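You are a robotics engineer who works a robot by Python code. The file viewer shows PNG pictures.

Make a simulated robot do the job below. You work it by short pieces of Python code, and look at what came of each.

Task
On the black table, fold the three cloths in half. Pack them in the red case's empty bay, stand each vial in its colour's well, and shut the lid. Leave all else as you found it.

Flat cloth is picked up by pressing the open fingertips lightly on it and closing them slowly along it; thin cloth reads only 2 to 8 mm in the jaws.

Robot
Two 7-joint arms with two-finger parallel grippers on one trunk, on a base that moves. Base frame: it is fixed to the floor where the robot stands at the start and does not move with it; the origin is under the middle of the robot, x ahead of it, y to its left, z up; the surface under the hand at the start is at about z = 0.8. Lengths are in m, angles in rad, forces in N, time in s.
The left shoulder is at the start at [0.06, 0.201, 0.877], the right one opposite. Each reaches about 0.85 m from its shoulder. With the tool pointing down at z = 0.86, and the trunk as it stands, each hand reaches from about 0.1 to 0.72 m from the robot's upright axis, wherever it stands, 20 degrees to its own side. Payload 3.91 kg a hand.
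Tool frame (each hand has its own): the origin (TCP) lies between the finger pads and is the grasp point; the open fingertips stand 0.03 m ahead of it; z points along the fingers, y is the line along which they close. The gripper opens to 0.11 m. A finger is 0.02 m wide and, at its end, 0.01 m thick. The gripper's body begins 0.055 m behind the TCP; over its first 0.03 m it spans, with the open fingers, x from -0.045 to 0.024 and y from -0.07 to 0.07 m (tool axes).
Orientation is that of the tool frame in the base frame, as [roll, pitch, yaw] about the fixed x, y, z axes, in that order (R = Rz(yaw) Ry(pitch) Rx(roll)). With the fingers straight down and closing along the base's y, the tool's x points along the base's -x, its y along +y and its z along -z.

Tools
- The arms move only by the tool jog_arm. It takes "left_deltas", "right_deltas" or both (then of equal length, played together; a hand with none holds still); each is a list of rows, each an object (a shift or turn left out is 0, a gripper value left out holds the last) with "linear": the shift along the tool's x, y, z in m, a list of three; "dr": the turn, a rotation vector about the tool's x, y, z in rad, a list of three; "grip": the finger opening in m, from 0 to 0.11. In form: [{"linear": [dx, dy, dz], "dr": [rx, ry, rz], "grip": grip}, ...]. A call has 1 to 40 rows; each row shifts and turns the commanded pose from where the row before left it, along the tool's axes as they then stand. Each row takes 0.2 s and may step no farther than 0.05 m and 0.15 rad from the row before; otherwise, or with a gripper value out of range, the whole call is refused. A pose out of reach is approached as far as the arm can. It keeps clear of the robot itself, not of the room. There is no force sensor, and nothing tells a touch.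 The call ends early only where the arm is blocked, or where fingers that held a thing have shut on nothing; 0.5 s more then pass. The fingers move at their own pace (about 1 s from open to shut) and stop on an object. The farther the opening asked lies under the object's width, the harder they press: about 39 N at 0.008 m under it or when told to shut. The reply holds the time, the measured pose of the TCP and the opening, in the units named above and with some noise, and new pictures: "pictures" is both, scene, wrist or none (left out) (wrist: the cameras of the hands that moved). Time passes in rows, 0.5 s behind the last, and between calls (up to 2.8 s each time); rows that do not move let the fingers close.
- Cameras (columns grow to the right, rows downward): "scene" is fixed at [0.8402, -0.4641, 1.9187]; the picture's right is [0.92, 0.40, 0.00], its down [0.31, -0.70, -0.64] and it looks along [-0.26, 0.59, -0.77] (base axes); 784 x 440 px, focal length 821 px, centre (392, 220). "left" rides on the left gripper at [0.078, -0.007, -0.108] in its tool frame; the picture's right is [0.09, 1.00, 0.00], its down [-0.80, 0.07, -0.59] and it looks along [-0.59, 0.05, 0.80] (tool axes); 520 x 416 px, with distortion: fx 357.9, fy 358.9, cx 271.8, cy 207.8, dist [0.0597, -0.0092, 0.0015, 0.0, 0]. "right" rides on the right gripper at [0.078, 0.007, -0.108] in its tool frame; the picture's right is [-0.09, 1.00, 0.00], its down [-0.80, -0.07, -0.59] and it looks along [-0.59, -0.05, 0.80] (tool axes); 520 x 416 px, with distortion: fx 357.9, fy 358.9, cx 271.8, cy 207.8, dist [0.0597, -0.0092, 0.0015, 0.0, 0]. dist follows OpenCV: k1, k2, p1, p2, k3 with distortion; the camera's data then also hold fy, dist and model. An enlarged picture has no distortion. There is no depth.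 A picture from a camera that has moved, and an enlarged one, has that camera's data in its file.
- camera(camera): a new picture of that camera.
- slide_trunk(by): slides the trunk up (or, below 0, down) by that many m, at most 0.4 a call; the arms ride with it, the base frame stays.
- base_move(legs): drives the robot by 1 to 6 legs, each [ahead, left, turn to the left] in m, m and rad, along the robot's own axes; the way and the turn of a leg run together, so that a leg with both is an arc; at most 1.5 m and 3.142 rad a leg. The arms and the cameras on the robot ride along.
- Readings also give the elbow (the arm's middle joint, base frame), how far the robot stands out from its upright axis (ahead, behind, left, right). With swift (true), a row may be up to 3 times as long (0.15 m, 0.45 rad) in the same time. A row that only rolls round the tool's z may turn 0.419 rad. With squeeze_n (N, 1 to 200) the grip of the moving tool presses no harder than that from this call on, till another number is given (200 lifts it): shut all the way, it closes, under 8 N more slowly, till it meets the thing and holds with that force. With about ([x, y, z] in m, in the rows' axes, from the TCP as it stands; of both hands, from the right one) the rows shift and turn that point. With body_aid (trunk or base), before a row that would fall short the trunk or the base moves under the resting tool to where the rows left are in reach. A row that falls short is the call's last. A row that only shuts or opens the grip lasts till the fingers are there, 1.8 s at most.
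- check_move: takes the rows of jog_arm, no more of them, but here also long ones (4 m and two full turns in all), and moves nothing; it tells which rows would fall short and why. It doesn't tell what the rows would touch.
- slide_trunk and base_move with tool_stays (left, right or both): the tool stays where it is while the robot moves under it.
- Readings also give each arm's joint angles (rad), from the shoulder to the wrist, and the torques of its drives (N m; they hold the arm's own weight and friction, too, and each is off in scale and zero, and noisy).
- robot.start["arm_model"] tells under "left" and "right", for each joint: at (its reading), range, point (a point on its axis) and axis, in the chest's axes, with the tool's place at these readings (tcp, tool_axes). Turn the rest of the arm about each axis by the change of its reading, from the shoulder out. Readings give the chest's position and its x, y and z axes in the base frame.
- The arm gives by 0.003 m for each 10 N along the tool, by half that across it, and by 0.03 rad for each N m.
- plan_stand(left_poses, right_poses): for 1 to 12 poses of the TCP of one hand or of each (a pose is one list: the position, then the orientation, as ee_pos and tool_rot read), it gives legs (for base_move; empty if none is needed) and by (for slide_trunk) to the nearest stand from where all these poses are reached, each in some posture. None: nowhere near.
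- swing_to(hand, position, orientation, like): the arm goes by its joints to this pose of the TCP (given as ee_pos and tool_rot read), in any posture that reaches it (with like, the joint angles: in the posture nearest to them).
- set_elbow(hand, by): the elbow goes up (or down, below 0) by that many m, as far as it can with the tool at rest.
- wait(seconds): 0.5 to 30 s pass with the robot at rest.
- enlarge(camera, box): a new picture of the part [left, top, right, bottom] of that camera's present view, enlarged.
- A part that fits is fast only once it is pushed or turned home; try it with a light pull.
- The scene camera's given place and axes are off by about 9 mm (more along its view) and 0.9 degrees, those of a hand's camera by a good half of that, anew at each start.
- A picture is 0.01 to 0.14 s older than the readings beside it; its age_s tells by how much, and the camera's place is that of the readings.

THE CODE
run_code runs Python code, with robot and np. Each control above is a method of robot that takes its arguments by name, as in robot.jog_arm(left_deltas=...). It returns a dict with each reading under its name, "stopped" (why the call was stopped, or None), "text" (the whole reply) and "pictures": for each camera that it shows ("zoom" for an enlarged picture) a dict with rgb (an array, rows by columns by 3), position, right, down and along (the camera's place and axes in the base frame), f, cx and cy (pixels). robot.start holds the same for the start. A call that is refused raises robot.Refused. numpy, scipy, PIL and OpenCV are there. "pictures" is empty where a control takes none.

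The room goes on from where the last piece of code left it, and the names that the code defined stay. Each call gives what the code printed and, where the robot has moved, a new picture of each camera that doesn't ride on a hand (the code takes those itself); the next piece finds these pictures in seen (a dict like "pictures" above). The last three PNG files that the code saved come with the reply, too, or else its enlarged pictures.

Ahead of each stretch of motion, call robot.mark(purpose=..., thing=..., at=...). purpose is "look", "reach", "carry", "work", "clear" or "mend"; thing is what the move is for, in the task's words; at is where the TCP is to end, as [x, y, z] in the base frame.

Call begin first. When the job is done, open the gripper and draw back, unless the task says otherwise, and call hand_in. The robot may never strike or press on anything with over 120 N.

Request:
begin()

```text
The code runs in /workdir/runs/start0.
t: 0.0
left_ee_pos: [0.3817, 0.3152, 1.1019]
left_tool_rot: [-3.142, -0.002, -3.142]
left_opening: 0.11
left_joint angles: [-0.066, 0.087, 0.072, 1.133, -0.38, 1.946, 0.002]
left_joint torques: [-3.04, -7.18, 2.15, -5.6, 0.06, 0.03, -0.01]
left_elbow: [0.09, 0.315, 1.194]
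right_ee_pos: [0.4357, -0.0932, 1.1142]
right_tool_rot: [3.141, 0.0, -3.142]
right_opening: 0.11
right_joint angles: [-0.525, 0.459, 0.131, 0.867, -0.372, 2.011, 0.524]
right_joint torques: [-4.45, -9.21, 2.22, -6.11, 0.04, -0.02, -0.03]
right_elbow: [0.189, -0.235, 1.187]
trunk travel left (down, up): [-0.321, 0.269]
robot x, y, heading: [-0.0012, 0.0005, 0.002]
stands out: [0.49, 0.29, 0.38, 0.31]
chest position: [0.0013, 0.0005, 0.8763]
chest axes: [[1.0, 0.0, -0.0015], [0.0, 1.0, -0.0005], [0.0015, 0.0005, 1.0]]
at 0 s; pictures: scene
```

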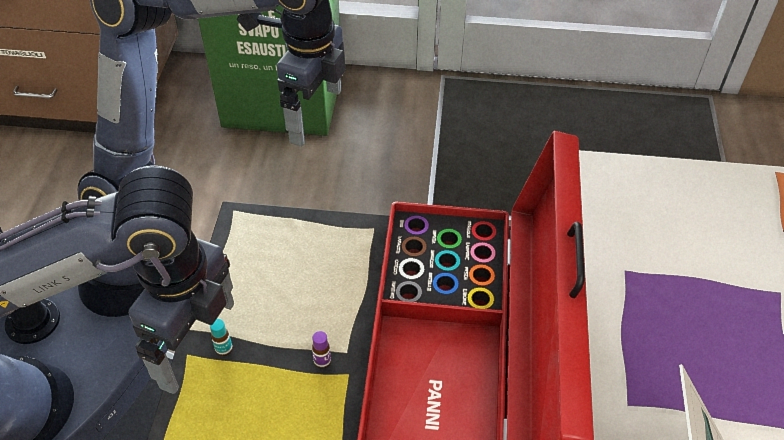

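```python
import numpy as np, cv2
from PIL import Image
print(robot.start.keys())
for k,v in robot.start.items():
    if k not in ('pictures',): print(k, v)
for k,v in robot.start['pictures'].items(): print(k,{a:b for a,b in v.items() if a!='rgb'})
def save(p,name,scale=1):
    im=Image.fromarray(p['rgb'] if isinstance(p,dict) else p)
    if scale!=1: im=im.resize((int(im.width*scale),int(im.height*scale)),Image.LANCZOS)
    im.save(name)
L=robot.camera(camera='left')['pictures']['left']
R=robot.camera(camera='right')['pictures']['right']
for v in (L,R): print({a:b for a,b in v.items() if a!='rgb'})
save(L,'L.png',2); save(R,'R.png',2)
save(robot.start['pictures']['scene'],'S.png',2)
```

```text
dict_keys(['stopped', 'text', 't', 'left_ee_pos', 'left_tool_rot', 'left_opening', 'left_joint angles', 'left_joint torques', 'left_elbow', 'right_ee_pos', 'right_tool_rot', 'right_opening', 'right_joint angles', 'right_joint torques', 'right_elbow', 'trunk travel left (down, up)', 'robot x, y, heading', 'stands out', 'chest position', 'chest axes', 'pictures', 'arm_model'])
stopped None
text t: 0.0
left_ee_pos: [0.3817, 0.3152, 1.1019]
left_tool_rot: [-3.142, -0.002, -3.142]
left_opening: 0.11
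left_joint angles: [-0.066, 0.087, 0.072, 1.133, -0.38, 1.946, 0.002]
left_joint torques: [-3.04, -7.18, 2.15, -5.6, 0.06, 0.03, -0.01]
left_elbow: [0.09, 0.315, 1.194]
right_ee_pos: [0.4357, -0.0932, 1.1142]
right_tool_rot: [3.141, 0.0, -3.142]
right_opening: 0.11
right_joint angles: [-0.525, 0.459, 0.131, 0.867, -0.372, 2.011, 0.524]
right_joint torques: [-4.45, -9.21, 2.22, -6.11, 0.04, -0.02, -0.03]
right_elbow: [0.189, -0.235, 1.187]
trunk travel left (down, up): [-0.321, 0.269]
robot x, y, heading: [-0.0012, 0.0005, 0.002]
stands out: [0.49, 0.29, 0.38, 0.31]
chest position: [0.0013, 0.0005, 0.8763]
chest axes: [[1.0, 0.0, -0.0015], [0.0, 1.0, -0.0005], [0.0015, 0.0005, 1.0]]
t 0.0
left_ee_pos [0.3817, 0.3152, 1.1019]
left_tool_rot [-3.142, -0.002, -3.142]
left_opening 0.11
left_joint angles [-0.066, 0.087, 0.072, 1.133, -0.38, 1.946, 0.002]
left_joint torques [-3.04, -7.18, 2.15, -5.6, 0.06, 0.03, -0.01]
left_elbow [0.09, 0.315, 1.194]
right_ee_pos [0.4357, -0.0932, 1.1142]
right_tool_rot [3.141, 0.0, -3.142]
right_opening 0.11
right_joint angles [-0.525, 0.459, 0.131, 0.867, -0.372, 2.011, 0.524]
right_joint torques [-4.45, -9.21, 2.22, -6.11, 0.04, -0.02, -0.03]
right_elbow [0.189, -0.235, 1.187]
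trunk travel left (down, up) [-0.321, 0.269]
robot x, y, heading [-0.0012, 0.0005, 0.002]
stands out [0.49, 0.29, 0.38, 0.31]
chest position [0.0013, 0.0005, 0.8763]
chest axes [[1.0, 0.0, -0.0015], [0.0, 1.0, -0.0005], [0.0015, 0.0005, 1.0]]
arm_model {'left': {'at': [-0.06702, 0.08814, 0.07121, 1.13185, -0.38118, 1.94587, 0.00175], 'range': [[-2.25147, 2.25147], [-1.46608, 2.05949], [-2.56563, 2.56563], [0.03491, 2.6529], [-2.86234, 2.86234], [-2.00713, 2.00713], [-3.00197, 3.00197]], 'point': [[0.0589, 0.1458, -0.1508], [0.0587, 0.201, 0.0004], [0.0674, 0.235, 0.0955], [0.0879, 0.3144, 0.3175], [0.1807, 0.3142, 0.3542], [0.378, 0.3139, 0.4323], [0.3781, 0.3139, 0.3623]], 'axis': [[-0.0014, 0.3424, 0.9396], [0.0675, 0.9374, -0.3415], [-0.0864, -0.3356, -0.9381], [0.1381, 0.9285, -0.3448], [-0.9298, 0.0016, -0.368], [0.0013, 1.0, 0.0011], [-0.0018, -0.0011, 1.0]], 'slides': [False, False, False, False, False, False, False], 'tcp': [0.3784, 0.3141, 0.2273], 'tool_axes': [[-1.0, -0.0005, -0.0018], [-0.0005, 1.0, 0.0011], [0.0018, 0.0011, -1.0]]}, 'right': {'at': [-0.52604, 0.45832, 0.13142, 0.86743, -0.37141, 2.00992, 0.52325], 'range': [[-2.25147, 2.25147], [-1.46608, 2.05949], [-2.56563, 2.56563], [0.03491, 2.6529], [-2.86234, 2.86234], [-2.00713, 2.00713], [-3.00197, 3.00197]], 'point': [[0.0589, -0.1466, -0.1509], [0.0587, -0.2019, 0.0002], [0.0973, -0.2119, 0.0934], [0.1875, -0.2354, 0.3109], [0.2657, -0.1903, 0.3536], [0.4319, -0.0945, 0.4443], [0.432, -0.0945, 0.3743]], 'axis': [[0.0014, 0.3434, -0.9392], [-0.5025, 0.8122, 0.2962], [0.3813, -0.0993, 0.9191], [-0.5999, 0.7299, 0.3277], [0.783, 0.4516, 0.4278], [-0.4994, 0.8664, -0.0004], [0.0027, 0.0011, -1.0]], 'slides': [False, False, False, False, False, False, False], 'tcp': [0.4324, -0.0943, 0.2393], 'tool_axes':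 [[-1.0, 0.0003, -0.0027], [0.0003, 1.0, 0.0011], [0.0027, 0.0011, -1.0]]}}
scene {'position': array([ 0.8402, -0.4641,  1.9187]), 'right': array([0.916 , 0.4013, 0.    ]), 'down': array([ 0.3081, -0.7033, -0.6407]), 'along': array([-0.2571,  0.5868, -0.7678]), 'f': 821.1, 'cx': 392.0, 'cy': 220.0, 'age_s': 0.038}
right {'position': array([ 0.3572, -0.086 ,  1.223 ]), 'right': array([ 8.820e-02,  9.961e-01, -5.000e-04]), 'down': array([ 0.8001, -0.0706,  0.5957]), 'along': array([ 0.5934, -0.0529, -0.8032]), 'f': 357.9, 'cx': 271.8, 'cy': 207.8, 'fy': 358.9, 'dist': array([ 0.0597, -0.0092,  0.0015,  0.    ,  0.    ]), 'model': 'radial', 'age_s': 0.042}
left {'position': array([0.3038, 0.3086, 1.2109]), 'right': array([-8.860e-02,  9.961e-01, -5.000e-04]), 'down': array([0.8007, 0.0715, 0.5949]), 'along': array([ 0.5925,  0.0523, -0.8038]), 'f': 357.9, 'cx': 271.8, 'cy': 207.8, 'fy': 358.9, 'dist': array([ 0.0597, -0.0092,  0.0015,  0.    ,  0.    ]), 'model': 'radial', 'age_s': 0.043}
{'position': array([0.3038, 0.3086, 1.2109]), 'right': array([-8.860e-02,  9.961e-01, -5.000e-04]), 'down': array([0.8007, 0.0715, 0.5949]), 'along': array([ 0.5925,  0.0523, -0.8038]), 'f': 357.9, 'cx': 271.8, 'cy': 207.8, 'fy': 358.9, 'dist': array([ 0.0597, -0.0092,  0.0015,  0.    ,  0.    ]), 'model': 'radial', 'age_s': 0.043}
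{'position': array([ 0.3572, -0.086 ,  1.223 ]), 'right': array([ 8.820e-02,  9.961e-01, -5.000e-04]), 'down': array([ 0.8001, -0.0706,  0.5957]), 'along': array([ 0.5934, -0.0529, -0.8032]), 'f': 357.9, 'cx': 271.8, 'cy': 207.8, 'fy': 358.9, 'dist': array([ 0.0597, -0.0092,  0.0015,  0.    ,  0.    ]), 'model': 'radial', 'age_s': 0.042}
at 0 s; pictures: L.png, R.png, S.png
```

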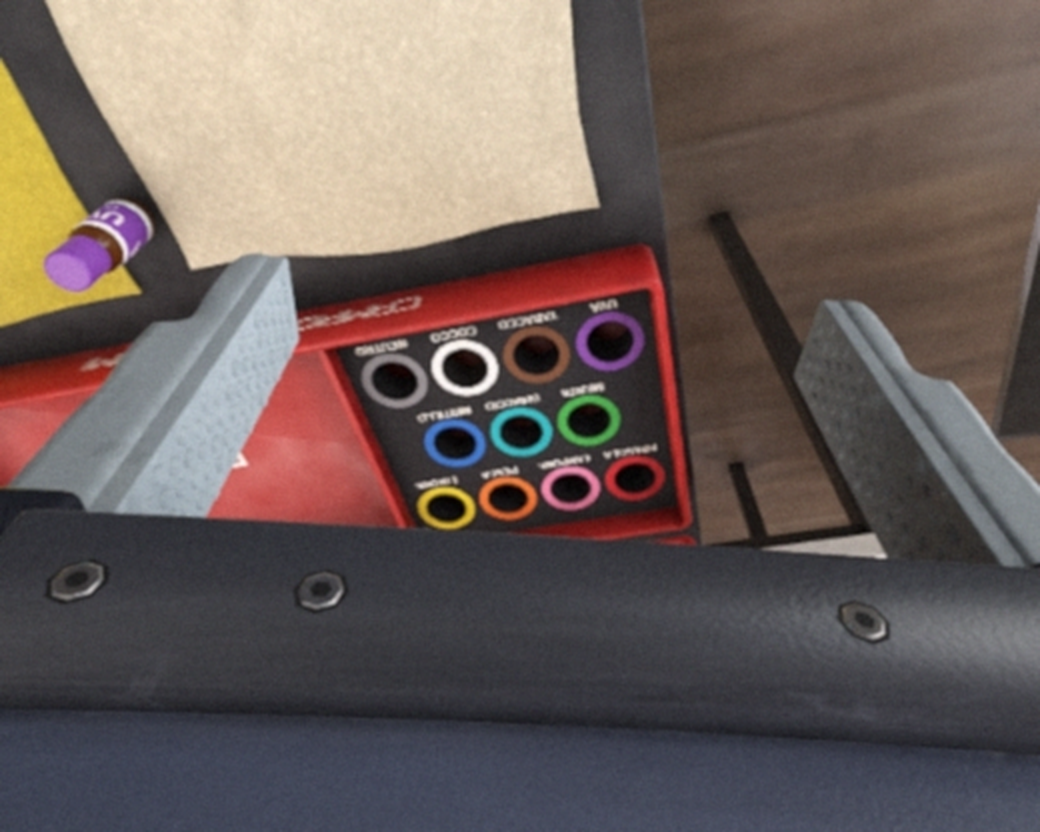

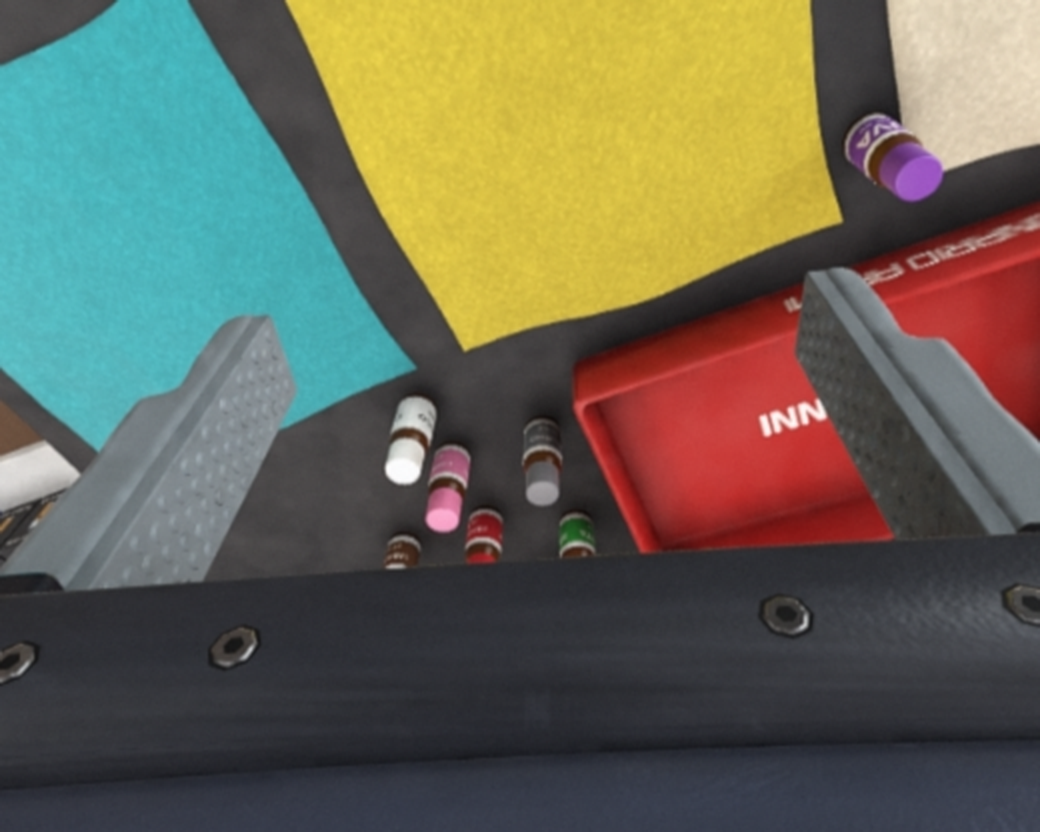

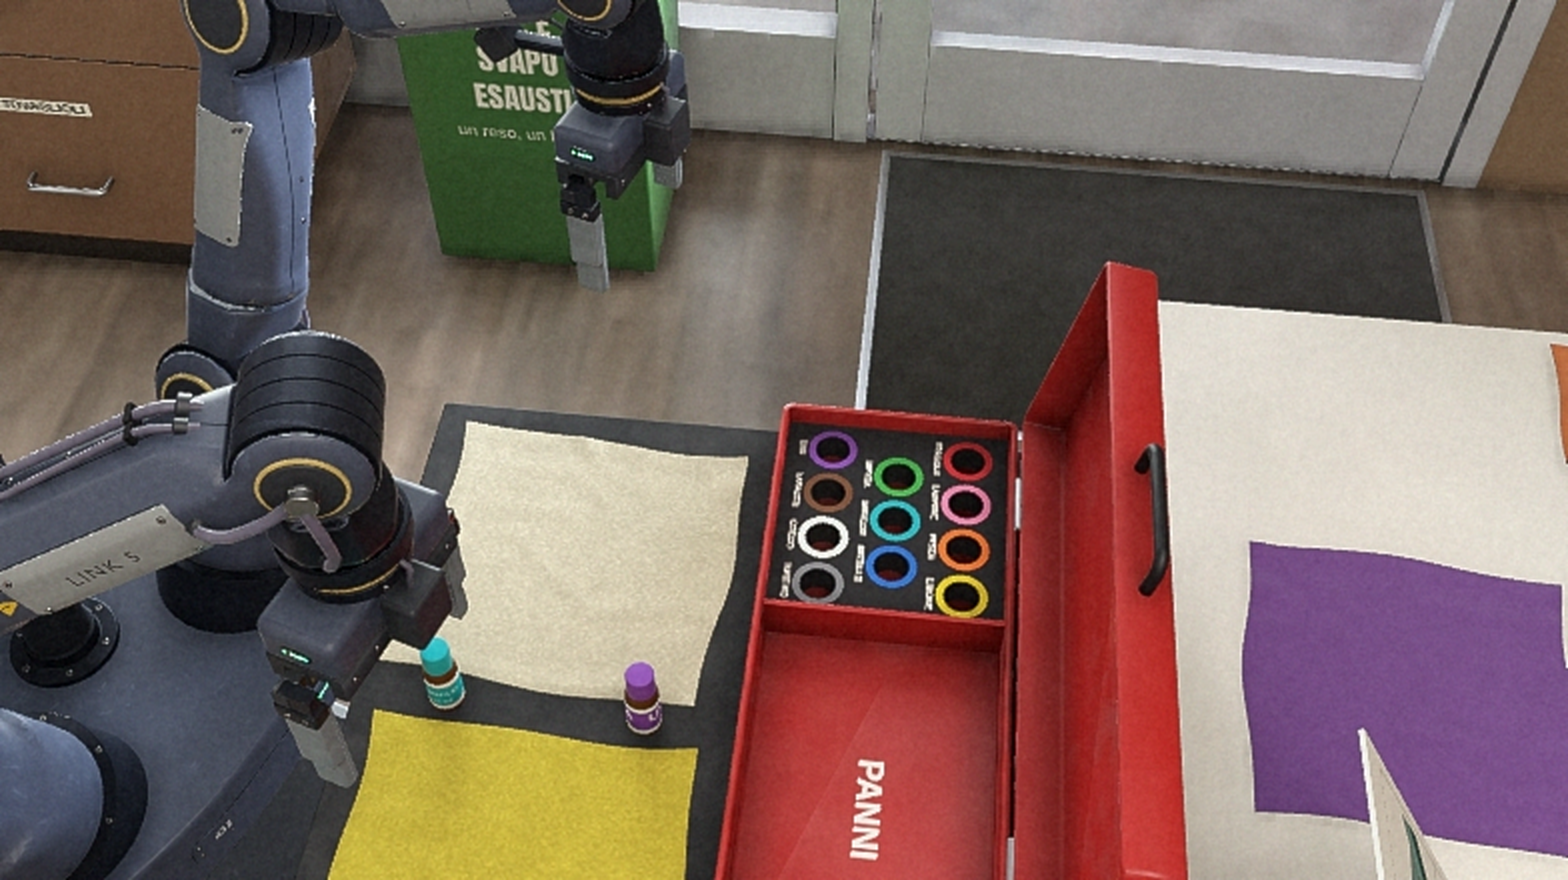

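```python
from scipy.spatial.transform import Rotation as Rot
S0=robot.start['pictures']['scene']; L0=L; R0=R
def K(p): return np.array([[p['f'],0,p['cx']],[0,p.get('fy',p['f']),p['cy']],[0,0,1.]])
def Rc(p):
    M=np.array([p['right'],p['down'],p['along']],float)
    u,s,vt=np.linalg.svd(M); return u@vt
def proj(p,X):
    X=np.atleast_2d(np.array(X,float)); c=(X-np.array(p['position']))@Rc(p).T
    x=c[:,0]/c[:,2]; y=c[:,1]/c[:,2]
    d=p.get('dist')
    if d is not None:
        k1,k2,p1,p2,k3=d; r2=x*x+y*y; f=1+k1*r2+k2*r2*r2+k3*r2**3
        x,y=x*f+2*p1*x*y+p2*(r2+2*x*x), y*f+p1*(r2+2*y*y)+2*p2*x*y
        bad=(r2>2.0)
        x=np.where(bad,1e3,x)
    x=np.where(c[:,2]<=0,1e3,x)
    return np.stack([x*p['f']+p['cx'],y*p.get('fy',p['f'])+p['cy']],1)
def ray(p,uv):
    uv=np.array(uv,float).reshape(-1,1,2)
    d=p.get('dist'); 
    n=cv2.undistortPoints(uv,K(p),np.array(d,float) if d is not None else np.zeros(5)).reshape(-1,2)
    v=np.c_[n,np.ones(len(n))]@Rc(p)
    return v/np.linalg.norm(v,axis=1,keepdims=True)
def back(p,uv,z):
    v=ray(p,uv); o=np.array(p['position']); t=(z-o[2])/v[:,2]
    r=o+v*t[:,None]
    return r[0] if len(r)==1 else r
def tri(obs):
    A=np.zeros((3,3)); b=np.zeros(3)
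    for p,uv in obs:
        v=ray(p,uv)[0]; M=np.eye(3)-np.outer(v,v); A+=M; b+=M@np.array(p['position'])
    X=np.linalg.solve(A,b)
    return X,[np.round(proj(p,X)[0]-np.array(uv),1) for p,uv in obs]
def ortho(p,z,xr=(0.1,0.9),yr=(-0.65,0.5),res=0.001,grid=0.05):
    xs=np.arange(xr[1],xr[0],-res); ys=np.arange(yr[1],yr[0],-res)
    Y,X=np.meshgrid(ys,xs)
    uv=proj(p,np.c_[X.ravel(),Y.ravel(),np.full(X.size,z)]).reshape(X.shape+(2,)).astype(np.float32)
    im=cv2.remap(p['rgb'],uv[...,0],uv[...,1],cv2.INTER_CUBIC)
    if grid:
        ov=im.copy()
        for x in np.arange(np.ceil(xr[0]/grid)*grid,xr[1],grid):
            r=int(round((xr[1]-x)/res)); cv2.line(ov,(0,r),(im.shape[1],r),(255,255,255),1)
        for y in np.arange(np.ceil(yr[0]/grid)*grid,yr[1],grid):
            c=int(round((yr[1]-y)/res)); cv2.line(ov,(c,0),(c,im.shape[0]),(255,255,255),1)
        im=cv2.addWeighted(im,0.75,ov,0.25,0)
        for x in np.arange(np.ceil(xr[0]/grid)*grid,xr[1],grid):
            r=int(round((xr[1]-x)/res)); cv2.putText(im,'%.2f'%x,(2,r+4),0,0.4,(0,255,0),1)
        for y in np.arange(np.ceil(yr[0]/grid)*grid,yr[1],grid):
            c=int(round((yr[1]-y)/res)); cv2.putText(im,'%.2f'%y,(c-16,12),0,0.4,(0,255,0),1)
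    return im
np.set_printoptions(precision=4,suppress=True,linewidth=160)
save(ortho(S0,0.8),'oS.png'); save(ortho(L0,0.8),'oL.png'); save(ortho(R0,0.8),'oR.png')
print(tri([(S0,(697/2,705/2)),(L0,(191/2,269/2))]))
print(tri([(S0,(748/2,457/2)),(L0,(599/2,207/2))]))
print(tri([(S0,(698/2,748/2)),(L0,(141/2,294/2)),(R0,(843/2,221/2))]))
print(tri([(S0,(640/2,672/2)),(L0,(70/2,268/2)),(R0,(917/2,178/2))]))
print(tri([(S0,(833/2,450/2)),(L0,(610/2,341/2))]))
print(tri([(S0,(961/2,596/2)),(L0,(446/2,508/2))]))
```

```text
(array([0.5126, 0.1133, 0.8052]), [array([-0.4,  0.1]), array([0.4, 0.4])])
(array([0.4485, 0.3527, 0.811 ]), [array([ 0.2, -0.1]), array([-0.2, -0.3])])
(array([0.533 , 0.0784, 0.8072]), [array([1.2, 0.9]), array([-1.5,  1.3]), array([ 1.8, -3.1])])
(array([0.4853, 0.0847, 0.8733]), [array([1.2, 1.8]), array([-1.9,  2.4]), array([ 3.9, -5.1])])
(array([0.5206, 0.3683, 0.8373]), [array([-0.3,  0.2]), array([0.4, 0.4])])
(array([0.6707, 0.2713, 0.8348]), [array([-0.6,  0.5]), array([0.6, 0.7])])
at 0 s; pictures: oS.png, oL.png, oR.png
```

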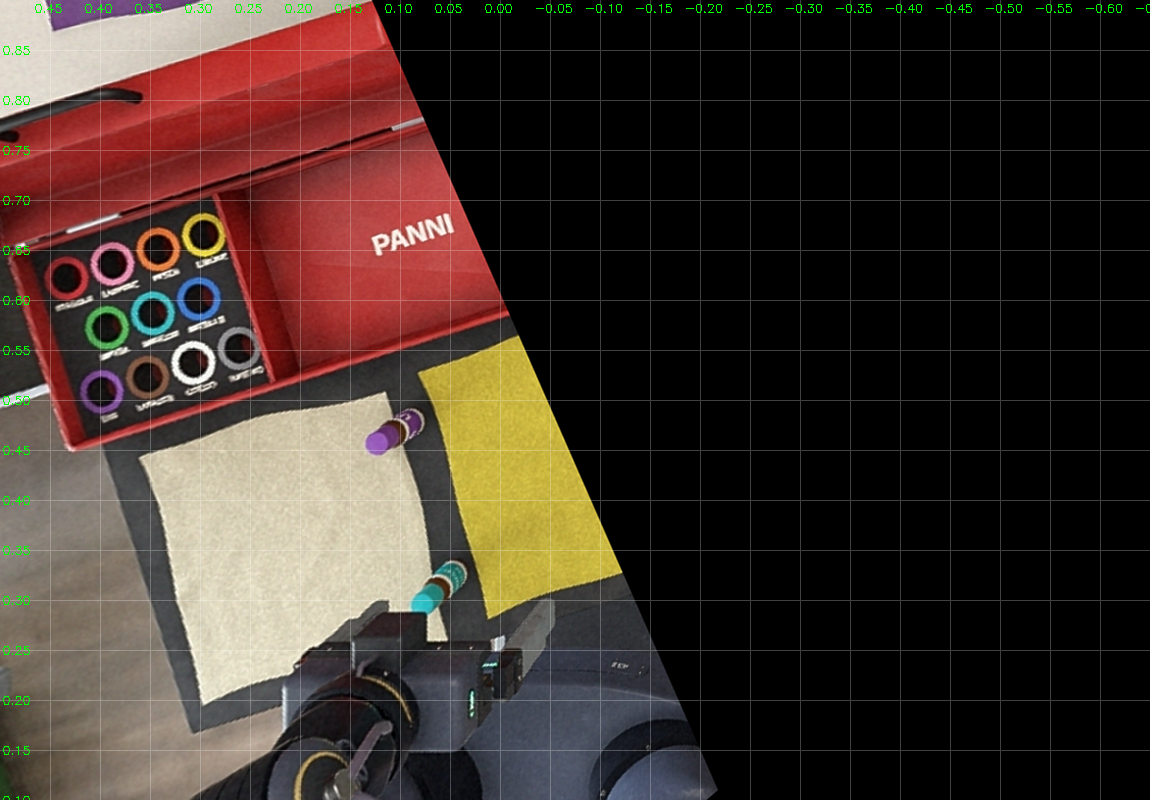

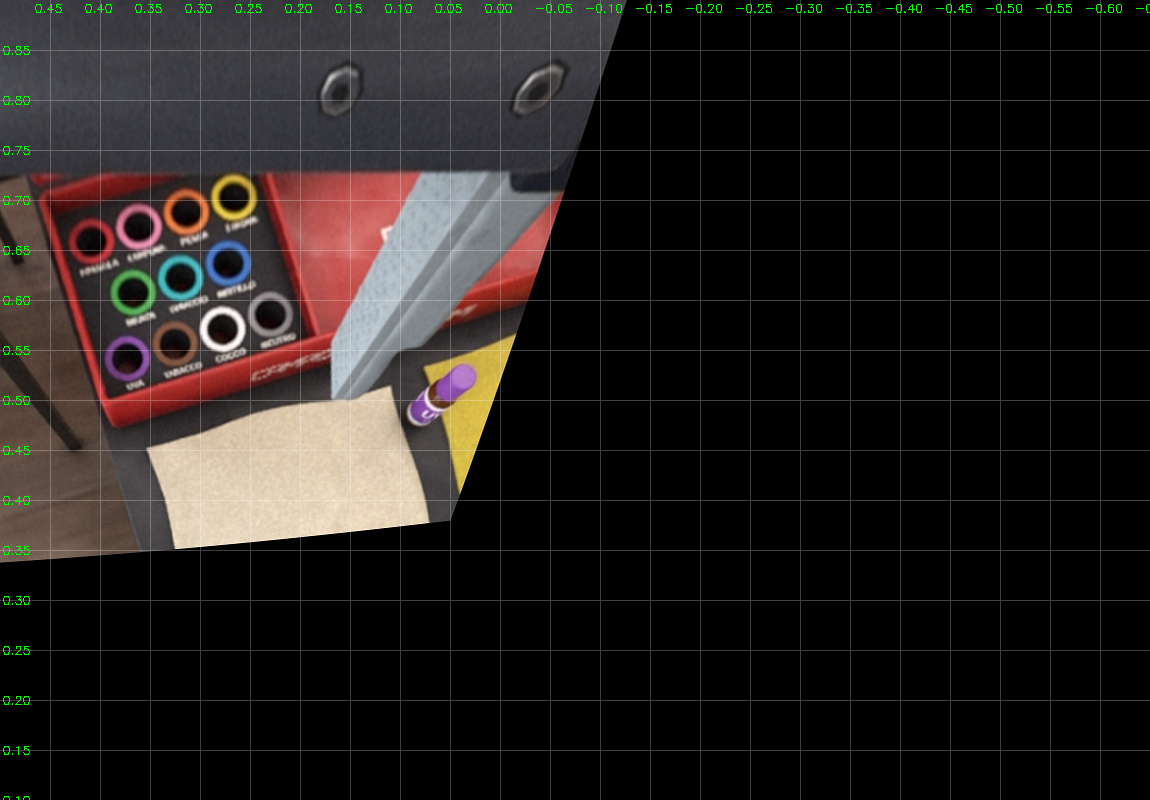

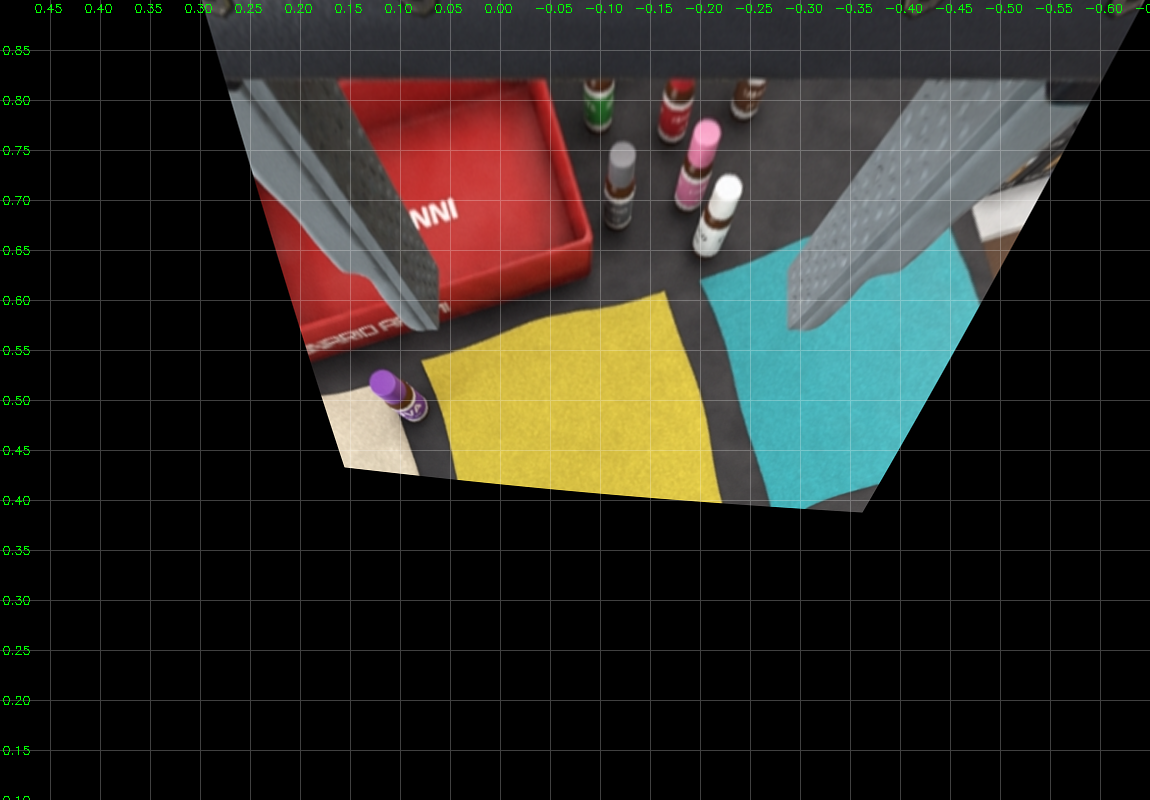

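```python
def zoom(cam,box,name=None):
    p=robot.enlarge(camera=cam,box=list(box))['pictures']['zoom']
    if name: save(p,name)
    return p
Z1=zoom('scene',(370,185,560,330),'z1.png')
Z2=zoom('scene',(480,120,640,440),'z2.png')
Z3=zoom('right',(170,170,330,300),'z3.png')
for v in (Z1,Z2,Z3): print(v['rgb'].shape,{a:b for a,b in v.items() if a!='rgb'})
```

```text
(440, 784, 3) {'position': array([ 0.8402, -0.4641,  1.9187]), 'right': array([0.916 , 0.4013, 0.    ]), 'down': array([ 0.3081, -0.7033, -0.6407]), 'along': array([-0.2571,  0.5868, -0.7678]), 'f': 2491.5, 'cx': 170.5, 'cy': 106.2, 'age_s': 0.038}
(440, 784, 3) {'position': array([ 0.8402, -0.4641,  1.9187]), 'right': array([0.916 , 0.4013, 0.    ]), 'down': array([ 0.3081, -0.7033, -0.6407]), 'along': array([-0.2571,  0.5868, -0.7678]), 'f': 1128.9, 'cx': 245.0, 'cy': 137.5, 'age_s': 0.038}
(417, 520, 3) {'position': array([ 0.3572, -0.086 ,  1.223 ]), 'right': array([ 0.0882,  0.9961, -0.0005]), 'down': array([ 0.8001, -0.0706,  0.5957]), 'along': array([ 0.5934, -0.0529, -0.8032]), 'f': 1156.6, 'cx': 329.7, 'cy': 121.8, 'age_s': 0.042}
at 0 s; pictures: z1.png, z2.png, z3.png
```

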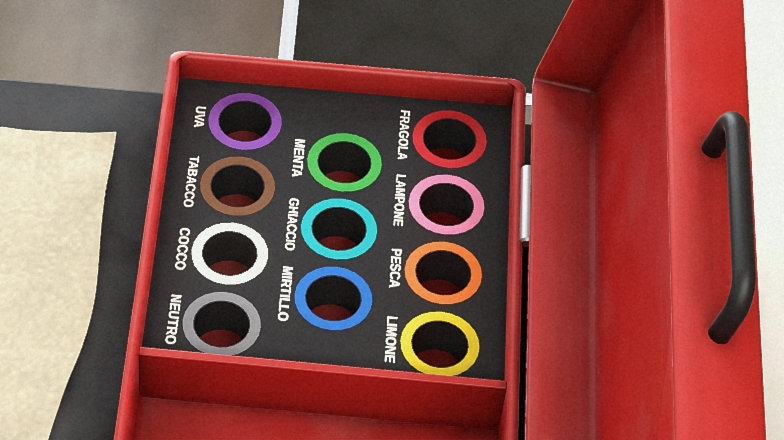

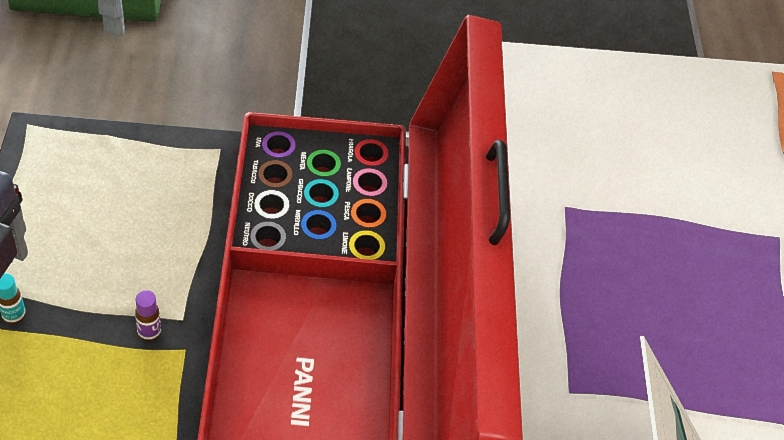

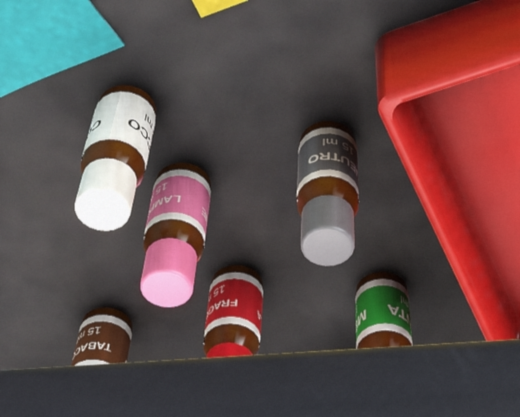

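```python
Z4=zoom('scene',(180,290,380,402),'z4.png')
Z5=zoom('scene',(170,190,400,320),'z5.png')
Z6=zoom('scene',(0,260,300,440),'z6.png')
print(back(L0,(357,107),0.0),back(L0,(368,232),0.0),back(L0,(430,265),0.0))
```

```text
[0.7384 0.6429 0.    ] [1.2903 0.8214 0.    ] [1.4618 1.1575 0.    ]
at 0 s; pictures: z4.png, z5.png, z6.png
```

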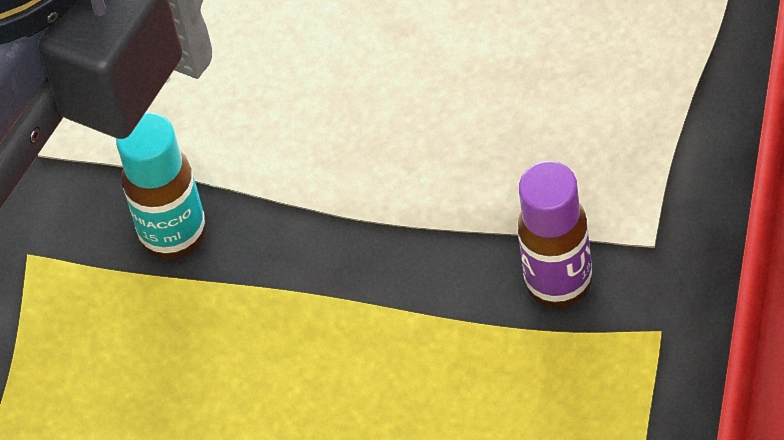

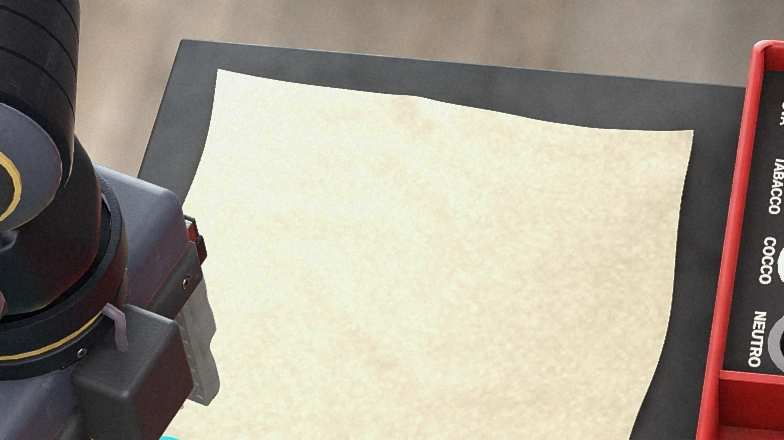

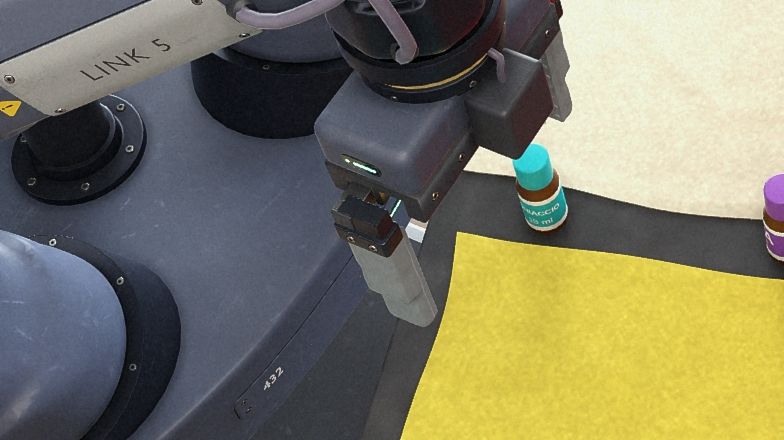

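```python
c0=back(Z5,(181,39),0.805); c1=back(Z5,(745,87),0.805); c2=back(Z5,(138,178),0.805); c3=back(Z6,(367,438),0.805); c4=back(Z6,(400,320),0.805)
print(c0,c1,c2,c3,c4)
print('left edge dir',np.degrees(np.arctan2(*(c1-c0)[[1,0]])),'near edge',np.degrees(np.arctan2(*(c0-c3)[[1,0]]))-90)
for uv in [(230,410),(290,330),(350,255),(180,438)]:
    print('chest',back(Z6,uv,0.72))
# case
print('case rim near-left',tri([(S0,(787/2,406/2)),(L0,(662/2,283/2))]))
print('case rim far-left',tri([(S0,(1017/2,424/2)),(L0,(690/2,527/2))]))
for z in (0.845,0.85,0.855):
    print(z,'rim',back(S0,(787/2,406/2),z),back(S0,(718/2,879/2),z),back(R0,(577/2,400/2),z))
print('lid corners'); 
for uv in [(1108/2,263/2),(1157/2,272/2),(1125/2,873/2),(1185/2,879/2),(1150/2,450/2),(1150/2,588/2)]:
    print([back(S0,uv,z) for z in (1.03,1.06)])
```

```text
[0.1706 0.3044 0.805 ] [0.4589 0.3942 0.805 ] [0.1997 0.2144 0.805 ] [ 0.3127 -0.1309  0.805 ] [ 0.2869 -0.0577  0.805 ]
left edge dir 17.3067527990966 near edge 18.079411149381983
chest [ 0.1809 -0.1247  0.72  ]
chest [ 0.1823 -0.0621  0.72  ]
chest [0.186 0.001 0.72 ]
chest [ 0.1635 -0.1532  0.72  ]
case rim near-left (array([0.4712, 0.3871, 0.8537]), [array([ 0.6, -0.5]), array([-0.8, -0.8])])
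case rim far-left (array([0.6575, 0.4447, 0.852 ]), [array([-0.7,  0.9]), array([1.1, 1. ])])
0.845 rim [0.4677 0.3927 0.845 ] [ 0.5983 -0.0265  0.845 ] [ 0.6259 -0.0883  0.845 ]
0.85 rim [0.4694 0.3887 0.85  ] [ 0.5995 -0.0286  0.85  ] [ 0.6223 -0.0882  0.85  ]
0.855 rim [0.4711 0.3847 0.855 ] [ 0.6006 -0.0306  0.855 ] [ 0.6188 -0.0882  0.855 ]
lid corners
[array([0.7008, 0.4793, 1.03  ]), array([0.7055, 0.4475, 1.06  ])]
[array([0.7382, 0.4849, 1.03  ]), array([0.7417, 0.4529, 1.06  ])]
[array([ 0.8538, -0.0042,  1.03  ]), array([ 0.8533, -0.0198,  1.06  ])]
[array([0.8865, 0.0061, 1.03  ]), array([ 0.8849, -0.0098,  1.06  ])]
[array([0.7814, 0.3097, 1.03  ]), array([0.7834, 0.2836, 1.06  ])]
[array([0.8131, 0.1957, 1.03  ]), array([0.814 , 0.1734, 1.06  ])]
at 0 s; pictures: none, as the robot has not moved
```

```python
TH=np.radians(17.5)
RT=Rot.from_euler('z',TH).as_matrix()
def W(p): return np.array(p,float)@RT.T     # table->world
def T(p): return np.array(p,float)@RT       # world->table
def orthoT(p,z,ur=(0.2,0.9),vr=(-0.75,0.3),res=0.001,grid=0.05):
    q=dict(p); 
    for k in ('position','right','down','along'): q[k]=T(p[k])
    return ortho(q,z,ur,vr,res,grid)
AM=robot.start['arm_model']
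def fk(hand,q,full=False):
    m=AM[hand]; Rm=np.eye(3); t=np.zeros(3); pts=[]; axs=[]
    for i in range(7):
        p=Rm@np.array(m['point'][i])+t; a=Rm@np.array(m['axis'][i]); a/=np.linalg.norm(a)
        pts.append(p); axs.append(a)
        Ri=Rot.from_rotvec(a*(q[i]-m['at'][i])).as_matrix()
        Rm=Ri@Rm; t=Ri@(t-p)+p
    P=Rm@np.array(m['tcp'])+t; Rt=Rm@np.array(m['tool_axes']).T
    return (P,Rt,np.array(pts),np.array(axs)) if full else (P,Rt)
def ik(hand,P,Rt,q0,it=150):
    q=np.array(q0,float); rg=np.array(AM[hand]['range'])
    for _ in range(it):
        p,r,pts,axs=fk(hand,q,True)
        e=np.r_[P-p,0.3*Rot.from_matrix(Rt@r.T).as_rotvec()]
        if np.linalg.norm(e)<2e-4: break
        J=np.r_[np.cross(axs,p-pts).T,0.3*axs.T]
        dq=J.T@np.linalg.solve(J@J.T+1e-3*np.eye(6),e)
        q=np.clip(q+dq*min(1,0.2/np.abs(dq).max()),rg[:,0]+0.02,rg[:,1]-0.02)
    return q,np.linalg.norm(e)
a=orthoT(S0,0.805); b=orthoT(R0,0.805)
save(a,'oS.png'); save(b,'oR.png')
for nm,p,uv in [('cream NL',Z5,(218,69)),('cream FL',Z5,(693,130)),('cream FR',Z4,(655,247)),('cream NR',Z4,(38,156)),('yel NL',Z4,(27,255)),('yel FL',Z4,(661,331)),('yel FR',R0,(465/2,351/2)),('yel FL',R0,(843/2,221/2)),('teal FL',R0,(417/2,370/2))]:
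    print(nm,T(back(p,uv,0.806)))
for nm,uv in [('teal',(146,136)),('purple',(548,184))]: print(nm,T(back(Z4,uv,0.874)))
print(T([0.4712,0.3871,0.8537]),T([0.6575,0.4447,0.852]),T([0.6223,-0.0882,0.85]))
print(T([0.7008, 0.4793, 1.03]),T([0.7055, 0.4475, 1.06]),T([0.7417, 0.4529, 1.06]))
```

```text
cream NL [0.279  0.2197 0.806 ]
cream FL [0.5327 0.2053 0.806 ]
cream FR [ 0.5216 -0.0472  0.806 ]
cream NR [ 0.2671 -0.0322  0.806 ]
yel NL [ 0.2749 -0.0775  0.806 ]
yel FL [ 0.5292 -0.0841  0.806 ]
yel FR [ 0.5295 -0.3367  0.806 ]
yel FL [ 0.5355 -0.0877  0.806 ]
teal FL [ 0.5306 -0.3741  0.806 ]
teal [ 0.3299 -0.0595  0.874 ]
purple [ 0.4861 -0.0641  0.874 ]
[0.5658 0.2275 0.8537] [0.7608 0.2264 0.852 ] [ 0.567  -0.2712  0.85  ]
[0.8125 0.2464 1.03  ] [0.8074 0.2146 1.06  ] [0.8436 0.2089 1.06  ]
at 0 s; pictures: oS.png, oR.png
```

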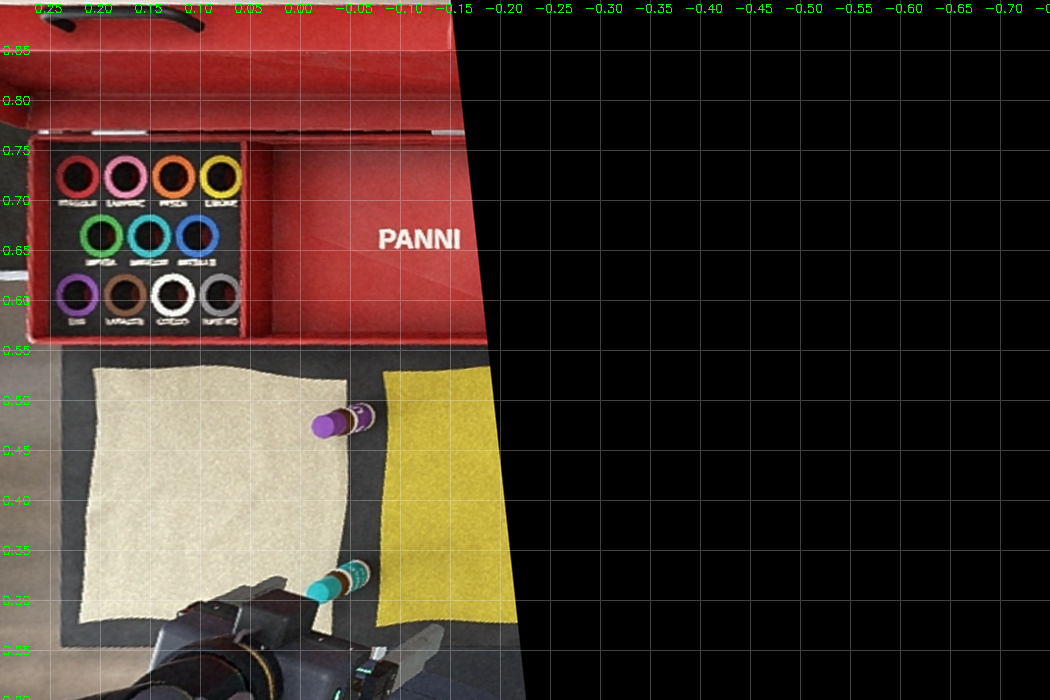

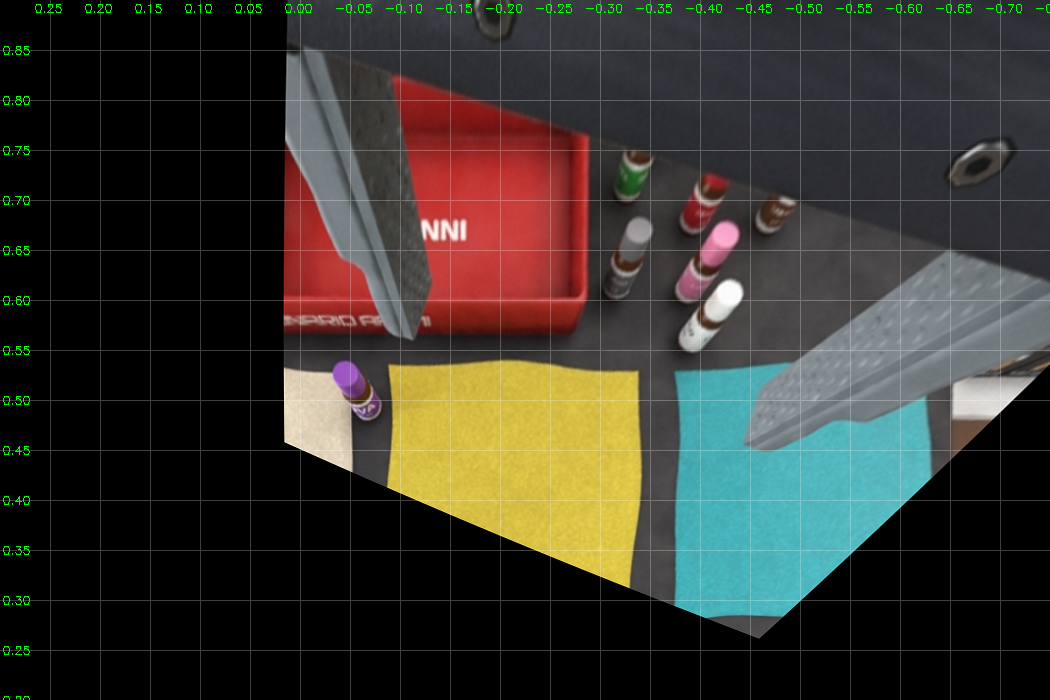

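```python
from scipy.spatial.transform import Slerp
st=robot.start
cmd={}; grip={'left':0.11,'right':0.11}
LOG=[]
def pose(h,s=None):
    s=s or st
    return np.array(s[h+'_ee_pos'],float),Rot.from_euler('xyz',s[h+'_tool_rot']).as_matrix()
def sync(hs=('left','right')):
    for h in hs: cmd[h]=pose(h)
sync()
def ori(xdeg,tilt=0,tdir=0):
    """tool down, tool x at heading xdeg (table frame); fingers lean by tilt toward heading tdir"""
    a=np.radians(xdeg); x=np.array([np.cos(a),np.sin(a),0]); z=np.array([0,0,-1.]); R=np.c_[x,np.cross(z,x),z]
    b=np.radians(tdir); ax=np.cross(z,[np.cos(b),np.sin(b),0])
    return RT@Rot.from_rotvec(ax*np.radians(tilt)).as_matrix()@R
def wp(p,R=None,g=None,v=0.2,r=0.04,tip=False):
    P=W(p)
    if tip: P=P-R[:,2]*0.03
    return dict(P=P,R=R,g=g,v=v,r=r)
def dense(h,wps,n=40):
    Ps=[cmd[h][0]];Rs=[cmd[h][1]];gs=[grip[h]]
    for w in wps:
        Ps.append(w['P']);Rs.append(w['R'] if w['R'] is not None else Rs[-1]);gs.append(w['g'] if w['g'] is not None else gs[-1])
    m=len(wps); s=np.linspace(0,m,m*n+1); Ps=np.array(Ps)
    P=np.stack([np.interp(s,np.arange(m+1),Ps[:,k]) for k in range(3)],1)
    for i in range(1,m):
        r=wps[i-1]['r']; a=Ps[i]-Ps[i-1]; b=Ps[i+1]-Ps[i]; la=np.linalg.norm(a); lb=np.linalg.norm(b)
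        if r<=0 or la<1e-6 or lb<1e-6: continue
        fa=min(0.5,r/la); fb=min(0.5,r/lb); A=Ps[i]-a*fa; B=Ps[i]+b*fb
        k=(s>=i-fa)&(s<=i+fb); t=np.where(s[k]<i,0.5*(s[k]-i+fa)/fa,0.5+0.5*(s[k]-i)/fb)[:,None]
        P[k]=(1-t)**2*A+2*t*(1-t)*Ps[i]+t**2*B
    R=Slerp(np.arange(m+1),Rot.from_matrix(np.array(Rs)))(s)
    g=np.interp(s,np.arange(m+1),gs); v=np.array([wps[min(int(x-1e-9),m-1)]['v'] for x in s[1:]])
    return s,P,R,g,v
def plan(left=None,right=None,wmax=0.65,acc=0.5):
    D={h:dense(h,w) for h,w in (('left',left),('right',right)) if w}
    dt=0; dl=0
    for h,(s,P,R,g,v) in D.items():
        d=np.linalg.norm(np.diff(P,axis=0),axis=1); an=(R[:-1].inv()*R[1:]).magnitude()
        dt=np.maximum(dt,np.maximum(d/v,an/wmax)); dl=np.maximum(dl,np.maximum(d,an*0.3))
    dl=np.maximum(dl,1e-7); dt=np.maximum(dt,1e-7); vel=dl/dt
    prev=0.02
    for i in range(len(vel)): vel[i]=min(vel[i],np.sqrt(prev**2+2*acc*dl[i])); prev=vel[i]
    prev=0.01
    for i in range(len(vel))[::-1]: vel[i]=min(vel[i],np.sqrt(prev**2+2*acc*dl[i])); prev=vel[i]
    t=np.r_[0,np.cumsum(dl/vel)]; N=max(1,int(np.ceil(t[-1]/0.2))); out={}
    for h,(s,P,R,g,v) in D.items():
        si=np.interp(np.linspace(0,t[-1],N+1),t,s); si[-1]=s[-1]
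        Pi=np.stack([np.interp(si,s,P[:,k]) for k in range(3)],1); Ri=Slerp(s,R)(si).as_matrix(); gi=np.interp(si,s,g)
        out[h]=[(Pi[i],Ri[i],gi[i]) for i in range(1,N+1)]
    return out
def torows(h,seq):
    P,R=cmd[h]; g0=grip[h]; rows=[]
    for k,(p,r,g) in enumerate(seq):
        row={'linear':[float(x) for x in R.T@(p-P)],'dr':[float(x) for x in Rot.from_matrix(R.T@r).as_rotvec()]}
        if g is not None and (abs(g-g0)>=0.0035 or (k==len(seq)-1 and abs(g-g0)>1e-6)): row['grip']=float(np.clip(g,0,0.11)); g0=g
        rows.append(row); P,R=p,r
    return rows
def show(hs=('left','right')):
    for h in hs:
        P,R=pose(h); e=Rot.from_matrix(R@cmd[h][1].T).as_rotvec()
        print(h,'T',T(P),'err mm',np.round(T(P-cmd[h][0])*1000,1),'rot',np.round(T(e),3),'open',st[h+'_opening'],'q',st[h+'_joint angles'],'tq',st[h+'_joint torques'])
    print('t',st['t'],'stopped',st['stopped'],'chest',T(st['chest position']))
def check(seqs):
    r=robot.check_move(**{h+'_deltas':torows(h,s) for h,s in seqs.items()}); return r['text']
def run(seqs,quiet=False,**kw):
    global st
    rows={h+'_deltas':torows(h,s) for h,s in seqs.items()}
    st=robot.jog_arm(**rows,**kw); LOG.append(st)
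    for h,s in seqs.items():
        cmd[h]=(s[-1][0].copy(),s[-1][1].copy())
        if s[-1][2] is not None: grip[h]=s[-1][2]
    if st['stopped']: print('STOPPED',st['text'])
    if not quiet: show(tuple(seqs))
    return st
def mark(purpose,thing,p): robot.mark(purpose=purpose,thing=thing,at=[float(x) for x in W(p)])
def reach(h,p,R,base,cz,q0=None,yaw=0):
    Rb=RT@Rot.from_euler('z',yaw,degrees=True).as_matrix()
    P=Rb.T@(W(p)-W([base[0],base[1],cz]))
    return ik(h,P,Rb.T@R,q0 if q0 is not None else AM[h]['at'])
for cz in (0.877,1.0):
  print('cz',cz)
  for base,vc,nm in [((0.0,-0.06),0.086,'cream'),((0.0,-0.06),-0.208,'yellow'),((0.0,-0.3),-0.5,'teal')]:
    for u,z,tl in [(0.40,0.835,0),(0.47,0.97,0),(0.32,0.84,25)]:
        o=[]
        for h,s in (('left',1),('right',-1)):
            q,e=reach(h,[u,vc+0.1*s,z],ori(90*s,tl),base,cz); o+=[np.round(q,2),round(e,4)]
        print(nm,u,z,*o)
  for u,z,tl in [(0.73,0.97,20),(0.62,0.84,20)]:
        o=[]
        for h,s in (('left',1),('right',-1)):
            q,e=reach(h,[u,-0.115+0.1*s,z],ori(90*s,tl),(0.02,-0.1),cz); o+=[np.round(q,2),round(e,4)]
        print('bay',u,z,*o)
```

```text
cz 0.877
cream 0.4 0.835 [ 0.04  0.22  0.09  1.89 -0.42  1.08 -1.31] 0.0 [-0.43  0.69  0.39  1.6  -0.53  1.2  -0.52] 0.0
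cream 0.47 0.97 [ 0.01  0.32  0.21  1.34 -0.41  1.56 -1.36] 0.0 [-0.48  0.76  0.42  1.03 -0.52  1.67 -0.72] 0.0
cream 0.32 0.84 [-0.15 -0.25 -0.09  2.41 -0.64  0.64 -1.14] 0.0 [-0.73  0.47  0.35  2.05 -0.91  0.96  0.07] 0.0001
yellow 0.4 0.835 [-0.43  0.7   0.4   1.6  -0.54  1.2  -0.52] 0.0001 [ 0.07  0.22  0.12  1.89 -0.43  1.09 -1.31] 0.0
yellow 0.47 0.97 [-0.47  0.76  0.44  1.03 -0.53  1.67 -0.72] 0.0001 [ 0.04  0.32  0.25  1.34 -0.42  1.56 -1.35] 0.0
yellow 0.32 0.84 [-0.62  0.5   0.48  2.05 -0.97  1.01  0.11] 0.0001 [-0.23 -0.26 -0.15  2.41 -0.66  0.66 -1.11] 0.0001
teal 0.4 0.835 [-0.51  0.81  0.43  1.47 -0.56  1.26 -0.44] 0.0 [ 0.15  0.2   0.05  1.85 -0.41  1.09 -1.48] 0.0002
teal 0.47 0.97 [-0.56  0.89  0.46  0.87 -0.57  1.73 -0.66] 0.0001 [ 0.12  0.31  0.2   1.3  -0.41  1.57 -1.49] 0.0001
teal 0.32 0.84 [-0.71  0.64  0.5   1.9  -0.99  1.08  0.16] 0.0002 [-0.2  -0.3  -0.35  2.36 -0.6   0.65 -1.4 ] 0.0002
bay 0.73 0.97 [-0.34  1.21  0.3   0.05 -0.73  1.66 -1.39] 0.0211 [-0.29  1.18  0.29  0.05 -0.71  1.66 -1.43] 0.0099
bay 0.62 0.84 [-0.17  0.74  0.27  1.34 -0.76  0.99 -0.88] 0.0001 [-0.11  0.7   0.28  1.37 -0.75  0.97 -0.93] 0.0
cz 1.0
cream 0.4 0.835 [ 0.1   0.47  0.02  2.02 -0.57  0.7  -1.2 ] 0.0001 [-0.41  0.89  0.3   1.72 -0.68  0.89 -0.42] 0.0
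cream 0.47 0.97 [ 0.07  0.4   0.15  1.62 -0.44  1.19 -1.33] 0.0 [-0.39  0.81  0.38  1.33 -0.56  1.32 -0.66] 0.0001
cream 0.32 0.84 [ 0.12  0.2  -0.07  2.58 -2.16  0.26  0.28] 0.0001 [-0.82  0.77  0.14  2.17 -1.31  0.67  0.52] 0.0001
yellow 0.4 0.835 [-0.41  0.9   0.3   1.72 -0.68  0.9  -0.42] 0.0001 [ 0.15  0.47  0.08  2.02 -0.61  0.72 -1.18] 0.0001
yellow 0.47 0.97 [-0.39  0.81  0.38  1.33 -0.56  1.32 -0.66] 0.0001 [ 0.11  0.4   0.2   1.62 -0.46  1.2  -1.31] 0.0002
yellow 0.32 0.84 [-0.72  0.79  0.27  2.17 -1.37  0.76  0.55] 0.0 [ 0.1   0.2  -0.1   2.58 -2.16  0.25  0.28] 0.0002
teal 0.4 0.835 [-0.48  1.    0.34  1.59 -0.68  0.96 -0.36] 0.0002 [ 0.25  0.44  0.03  1.98 -0.56  0.72 -1.37] 0.0001
teal 0.47 0.97 [-0.48  0.93  0.41  1.19 -0.58  1.38 -0.59] 0.0 [ 0.2   0.38  0.16  1.58 -0.44  1.2  -1.46] 0.0001
teal 0.32 0.84 [-0.78  0.89  0.3   2.01 -1.29  0.83  0.51] 0.0 [ 0.34  0.15 -0.11  2.51 -2.21  0.1   0.09] 0.0002
bay 0.73 0.97 [-0.18  1.08  0.3   0.67 -0.73  1.23 -1.15] 0.0 [-0.13  1.04  0.3   0.71 -0.73  1.21 -1.19] 0.0001
bay 0.62 0.84 [-0.14  0.91  0.17  1.45 -0.9   0.71 -0.72] 0.0 [-0.08  0.88  0.18  1.48 -0.91  0.69 -0.77] 0.0
at 0 s; pictures: none, as the robot has not moved
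```

```python
VIEWS={'S0':S0,'L0':L0,'R0':R0}
def goto_base(u,v,yawdeg=0,**kw):
    global st
    x,y,hd=st['robot x, y, heading']; tgt=W([u,v,0])[:2]; dth=TH+np.radians(yawdeg)-hd
    d=tgt-np.array([x,y]); a=hd+dth/2; k=np.sinc(dth/2/np.pi)
    leg=[float((d[0]*np.cos(a)+d[1]*np.sin(a))/k),float((-d[0]*np.sin(a)+d[1]*np.cos(a))/k),float(dth)]
    st=robot.base_move(legs=[leg],**kw); LOG.append(st); sync()
    x,y,hd=st['robot x, y, heading']; print('leg',leg,'base T',T([x,y,0]),np.degrees(hd-TH),st['stopped'],st['stands out'])
def snap(tag,cams=('left','right')):
    out=[]
    for c in cams:
        r=robot.camera(camera=c); p=r['pictures'][c]
        if c!='scene': p['hand']=c; p['tcp']=pose(c)
        VIEWS[c[0].upper()+tag]=p; out.append(p)
    return out
for h,p in (('left',L0),('right',R0)): p['hand']=h; p['tcp']=pose(h,robot.start)
mark('reach','cream cloth',[0.40,0.186,0.835])
goto_base(0.0,-0.06)
show()
a,b=snap('1'); save(a,'L.png',2); save(b,'R.png',2)
print(robot.camera(camera='left').keys())
```

```text
leg [0.01021654045949481, -0.060219381096664415, 0.30343261909900765] base T [-0.0007 -0.0606  0.    ] -0.19667458704913826 None [0.49, 0.29, 0.39, 0.31]
left T [0.3828 0.2544 1.1022] err mm [0. 0. 0.] rot [0. 0. 0.] open 0.11 q [-0.066, 0.089, 0.072, 1.129, -0.38, 1.948, 0.002] tq [-3.21, -6.66, 2.09, -5.74, 0.0, 0.06, 0.01]
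right T [ 0.4358 -0.1541  1.1143] err mm [0. 0. 0.] rot [0. 0. 0.] open 0.11 q [-0.527, 0.459, 0.131, 0.867, -0.372, 2.011, 0.524] tq [-3.94, -9.32, 1.86, -6.64, 0.12, -0.07, -0.11]
t 1.4 stopped None chest [ 0.0018 -0.0599  0.8763]
dict_keys(['stopped', 'text', 'taken', 'pictures'])
at 1 s; pictures: scene, L.png, R.png
```

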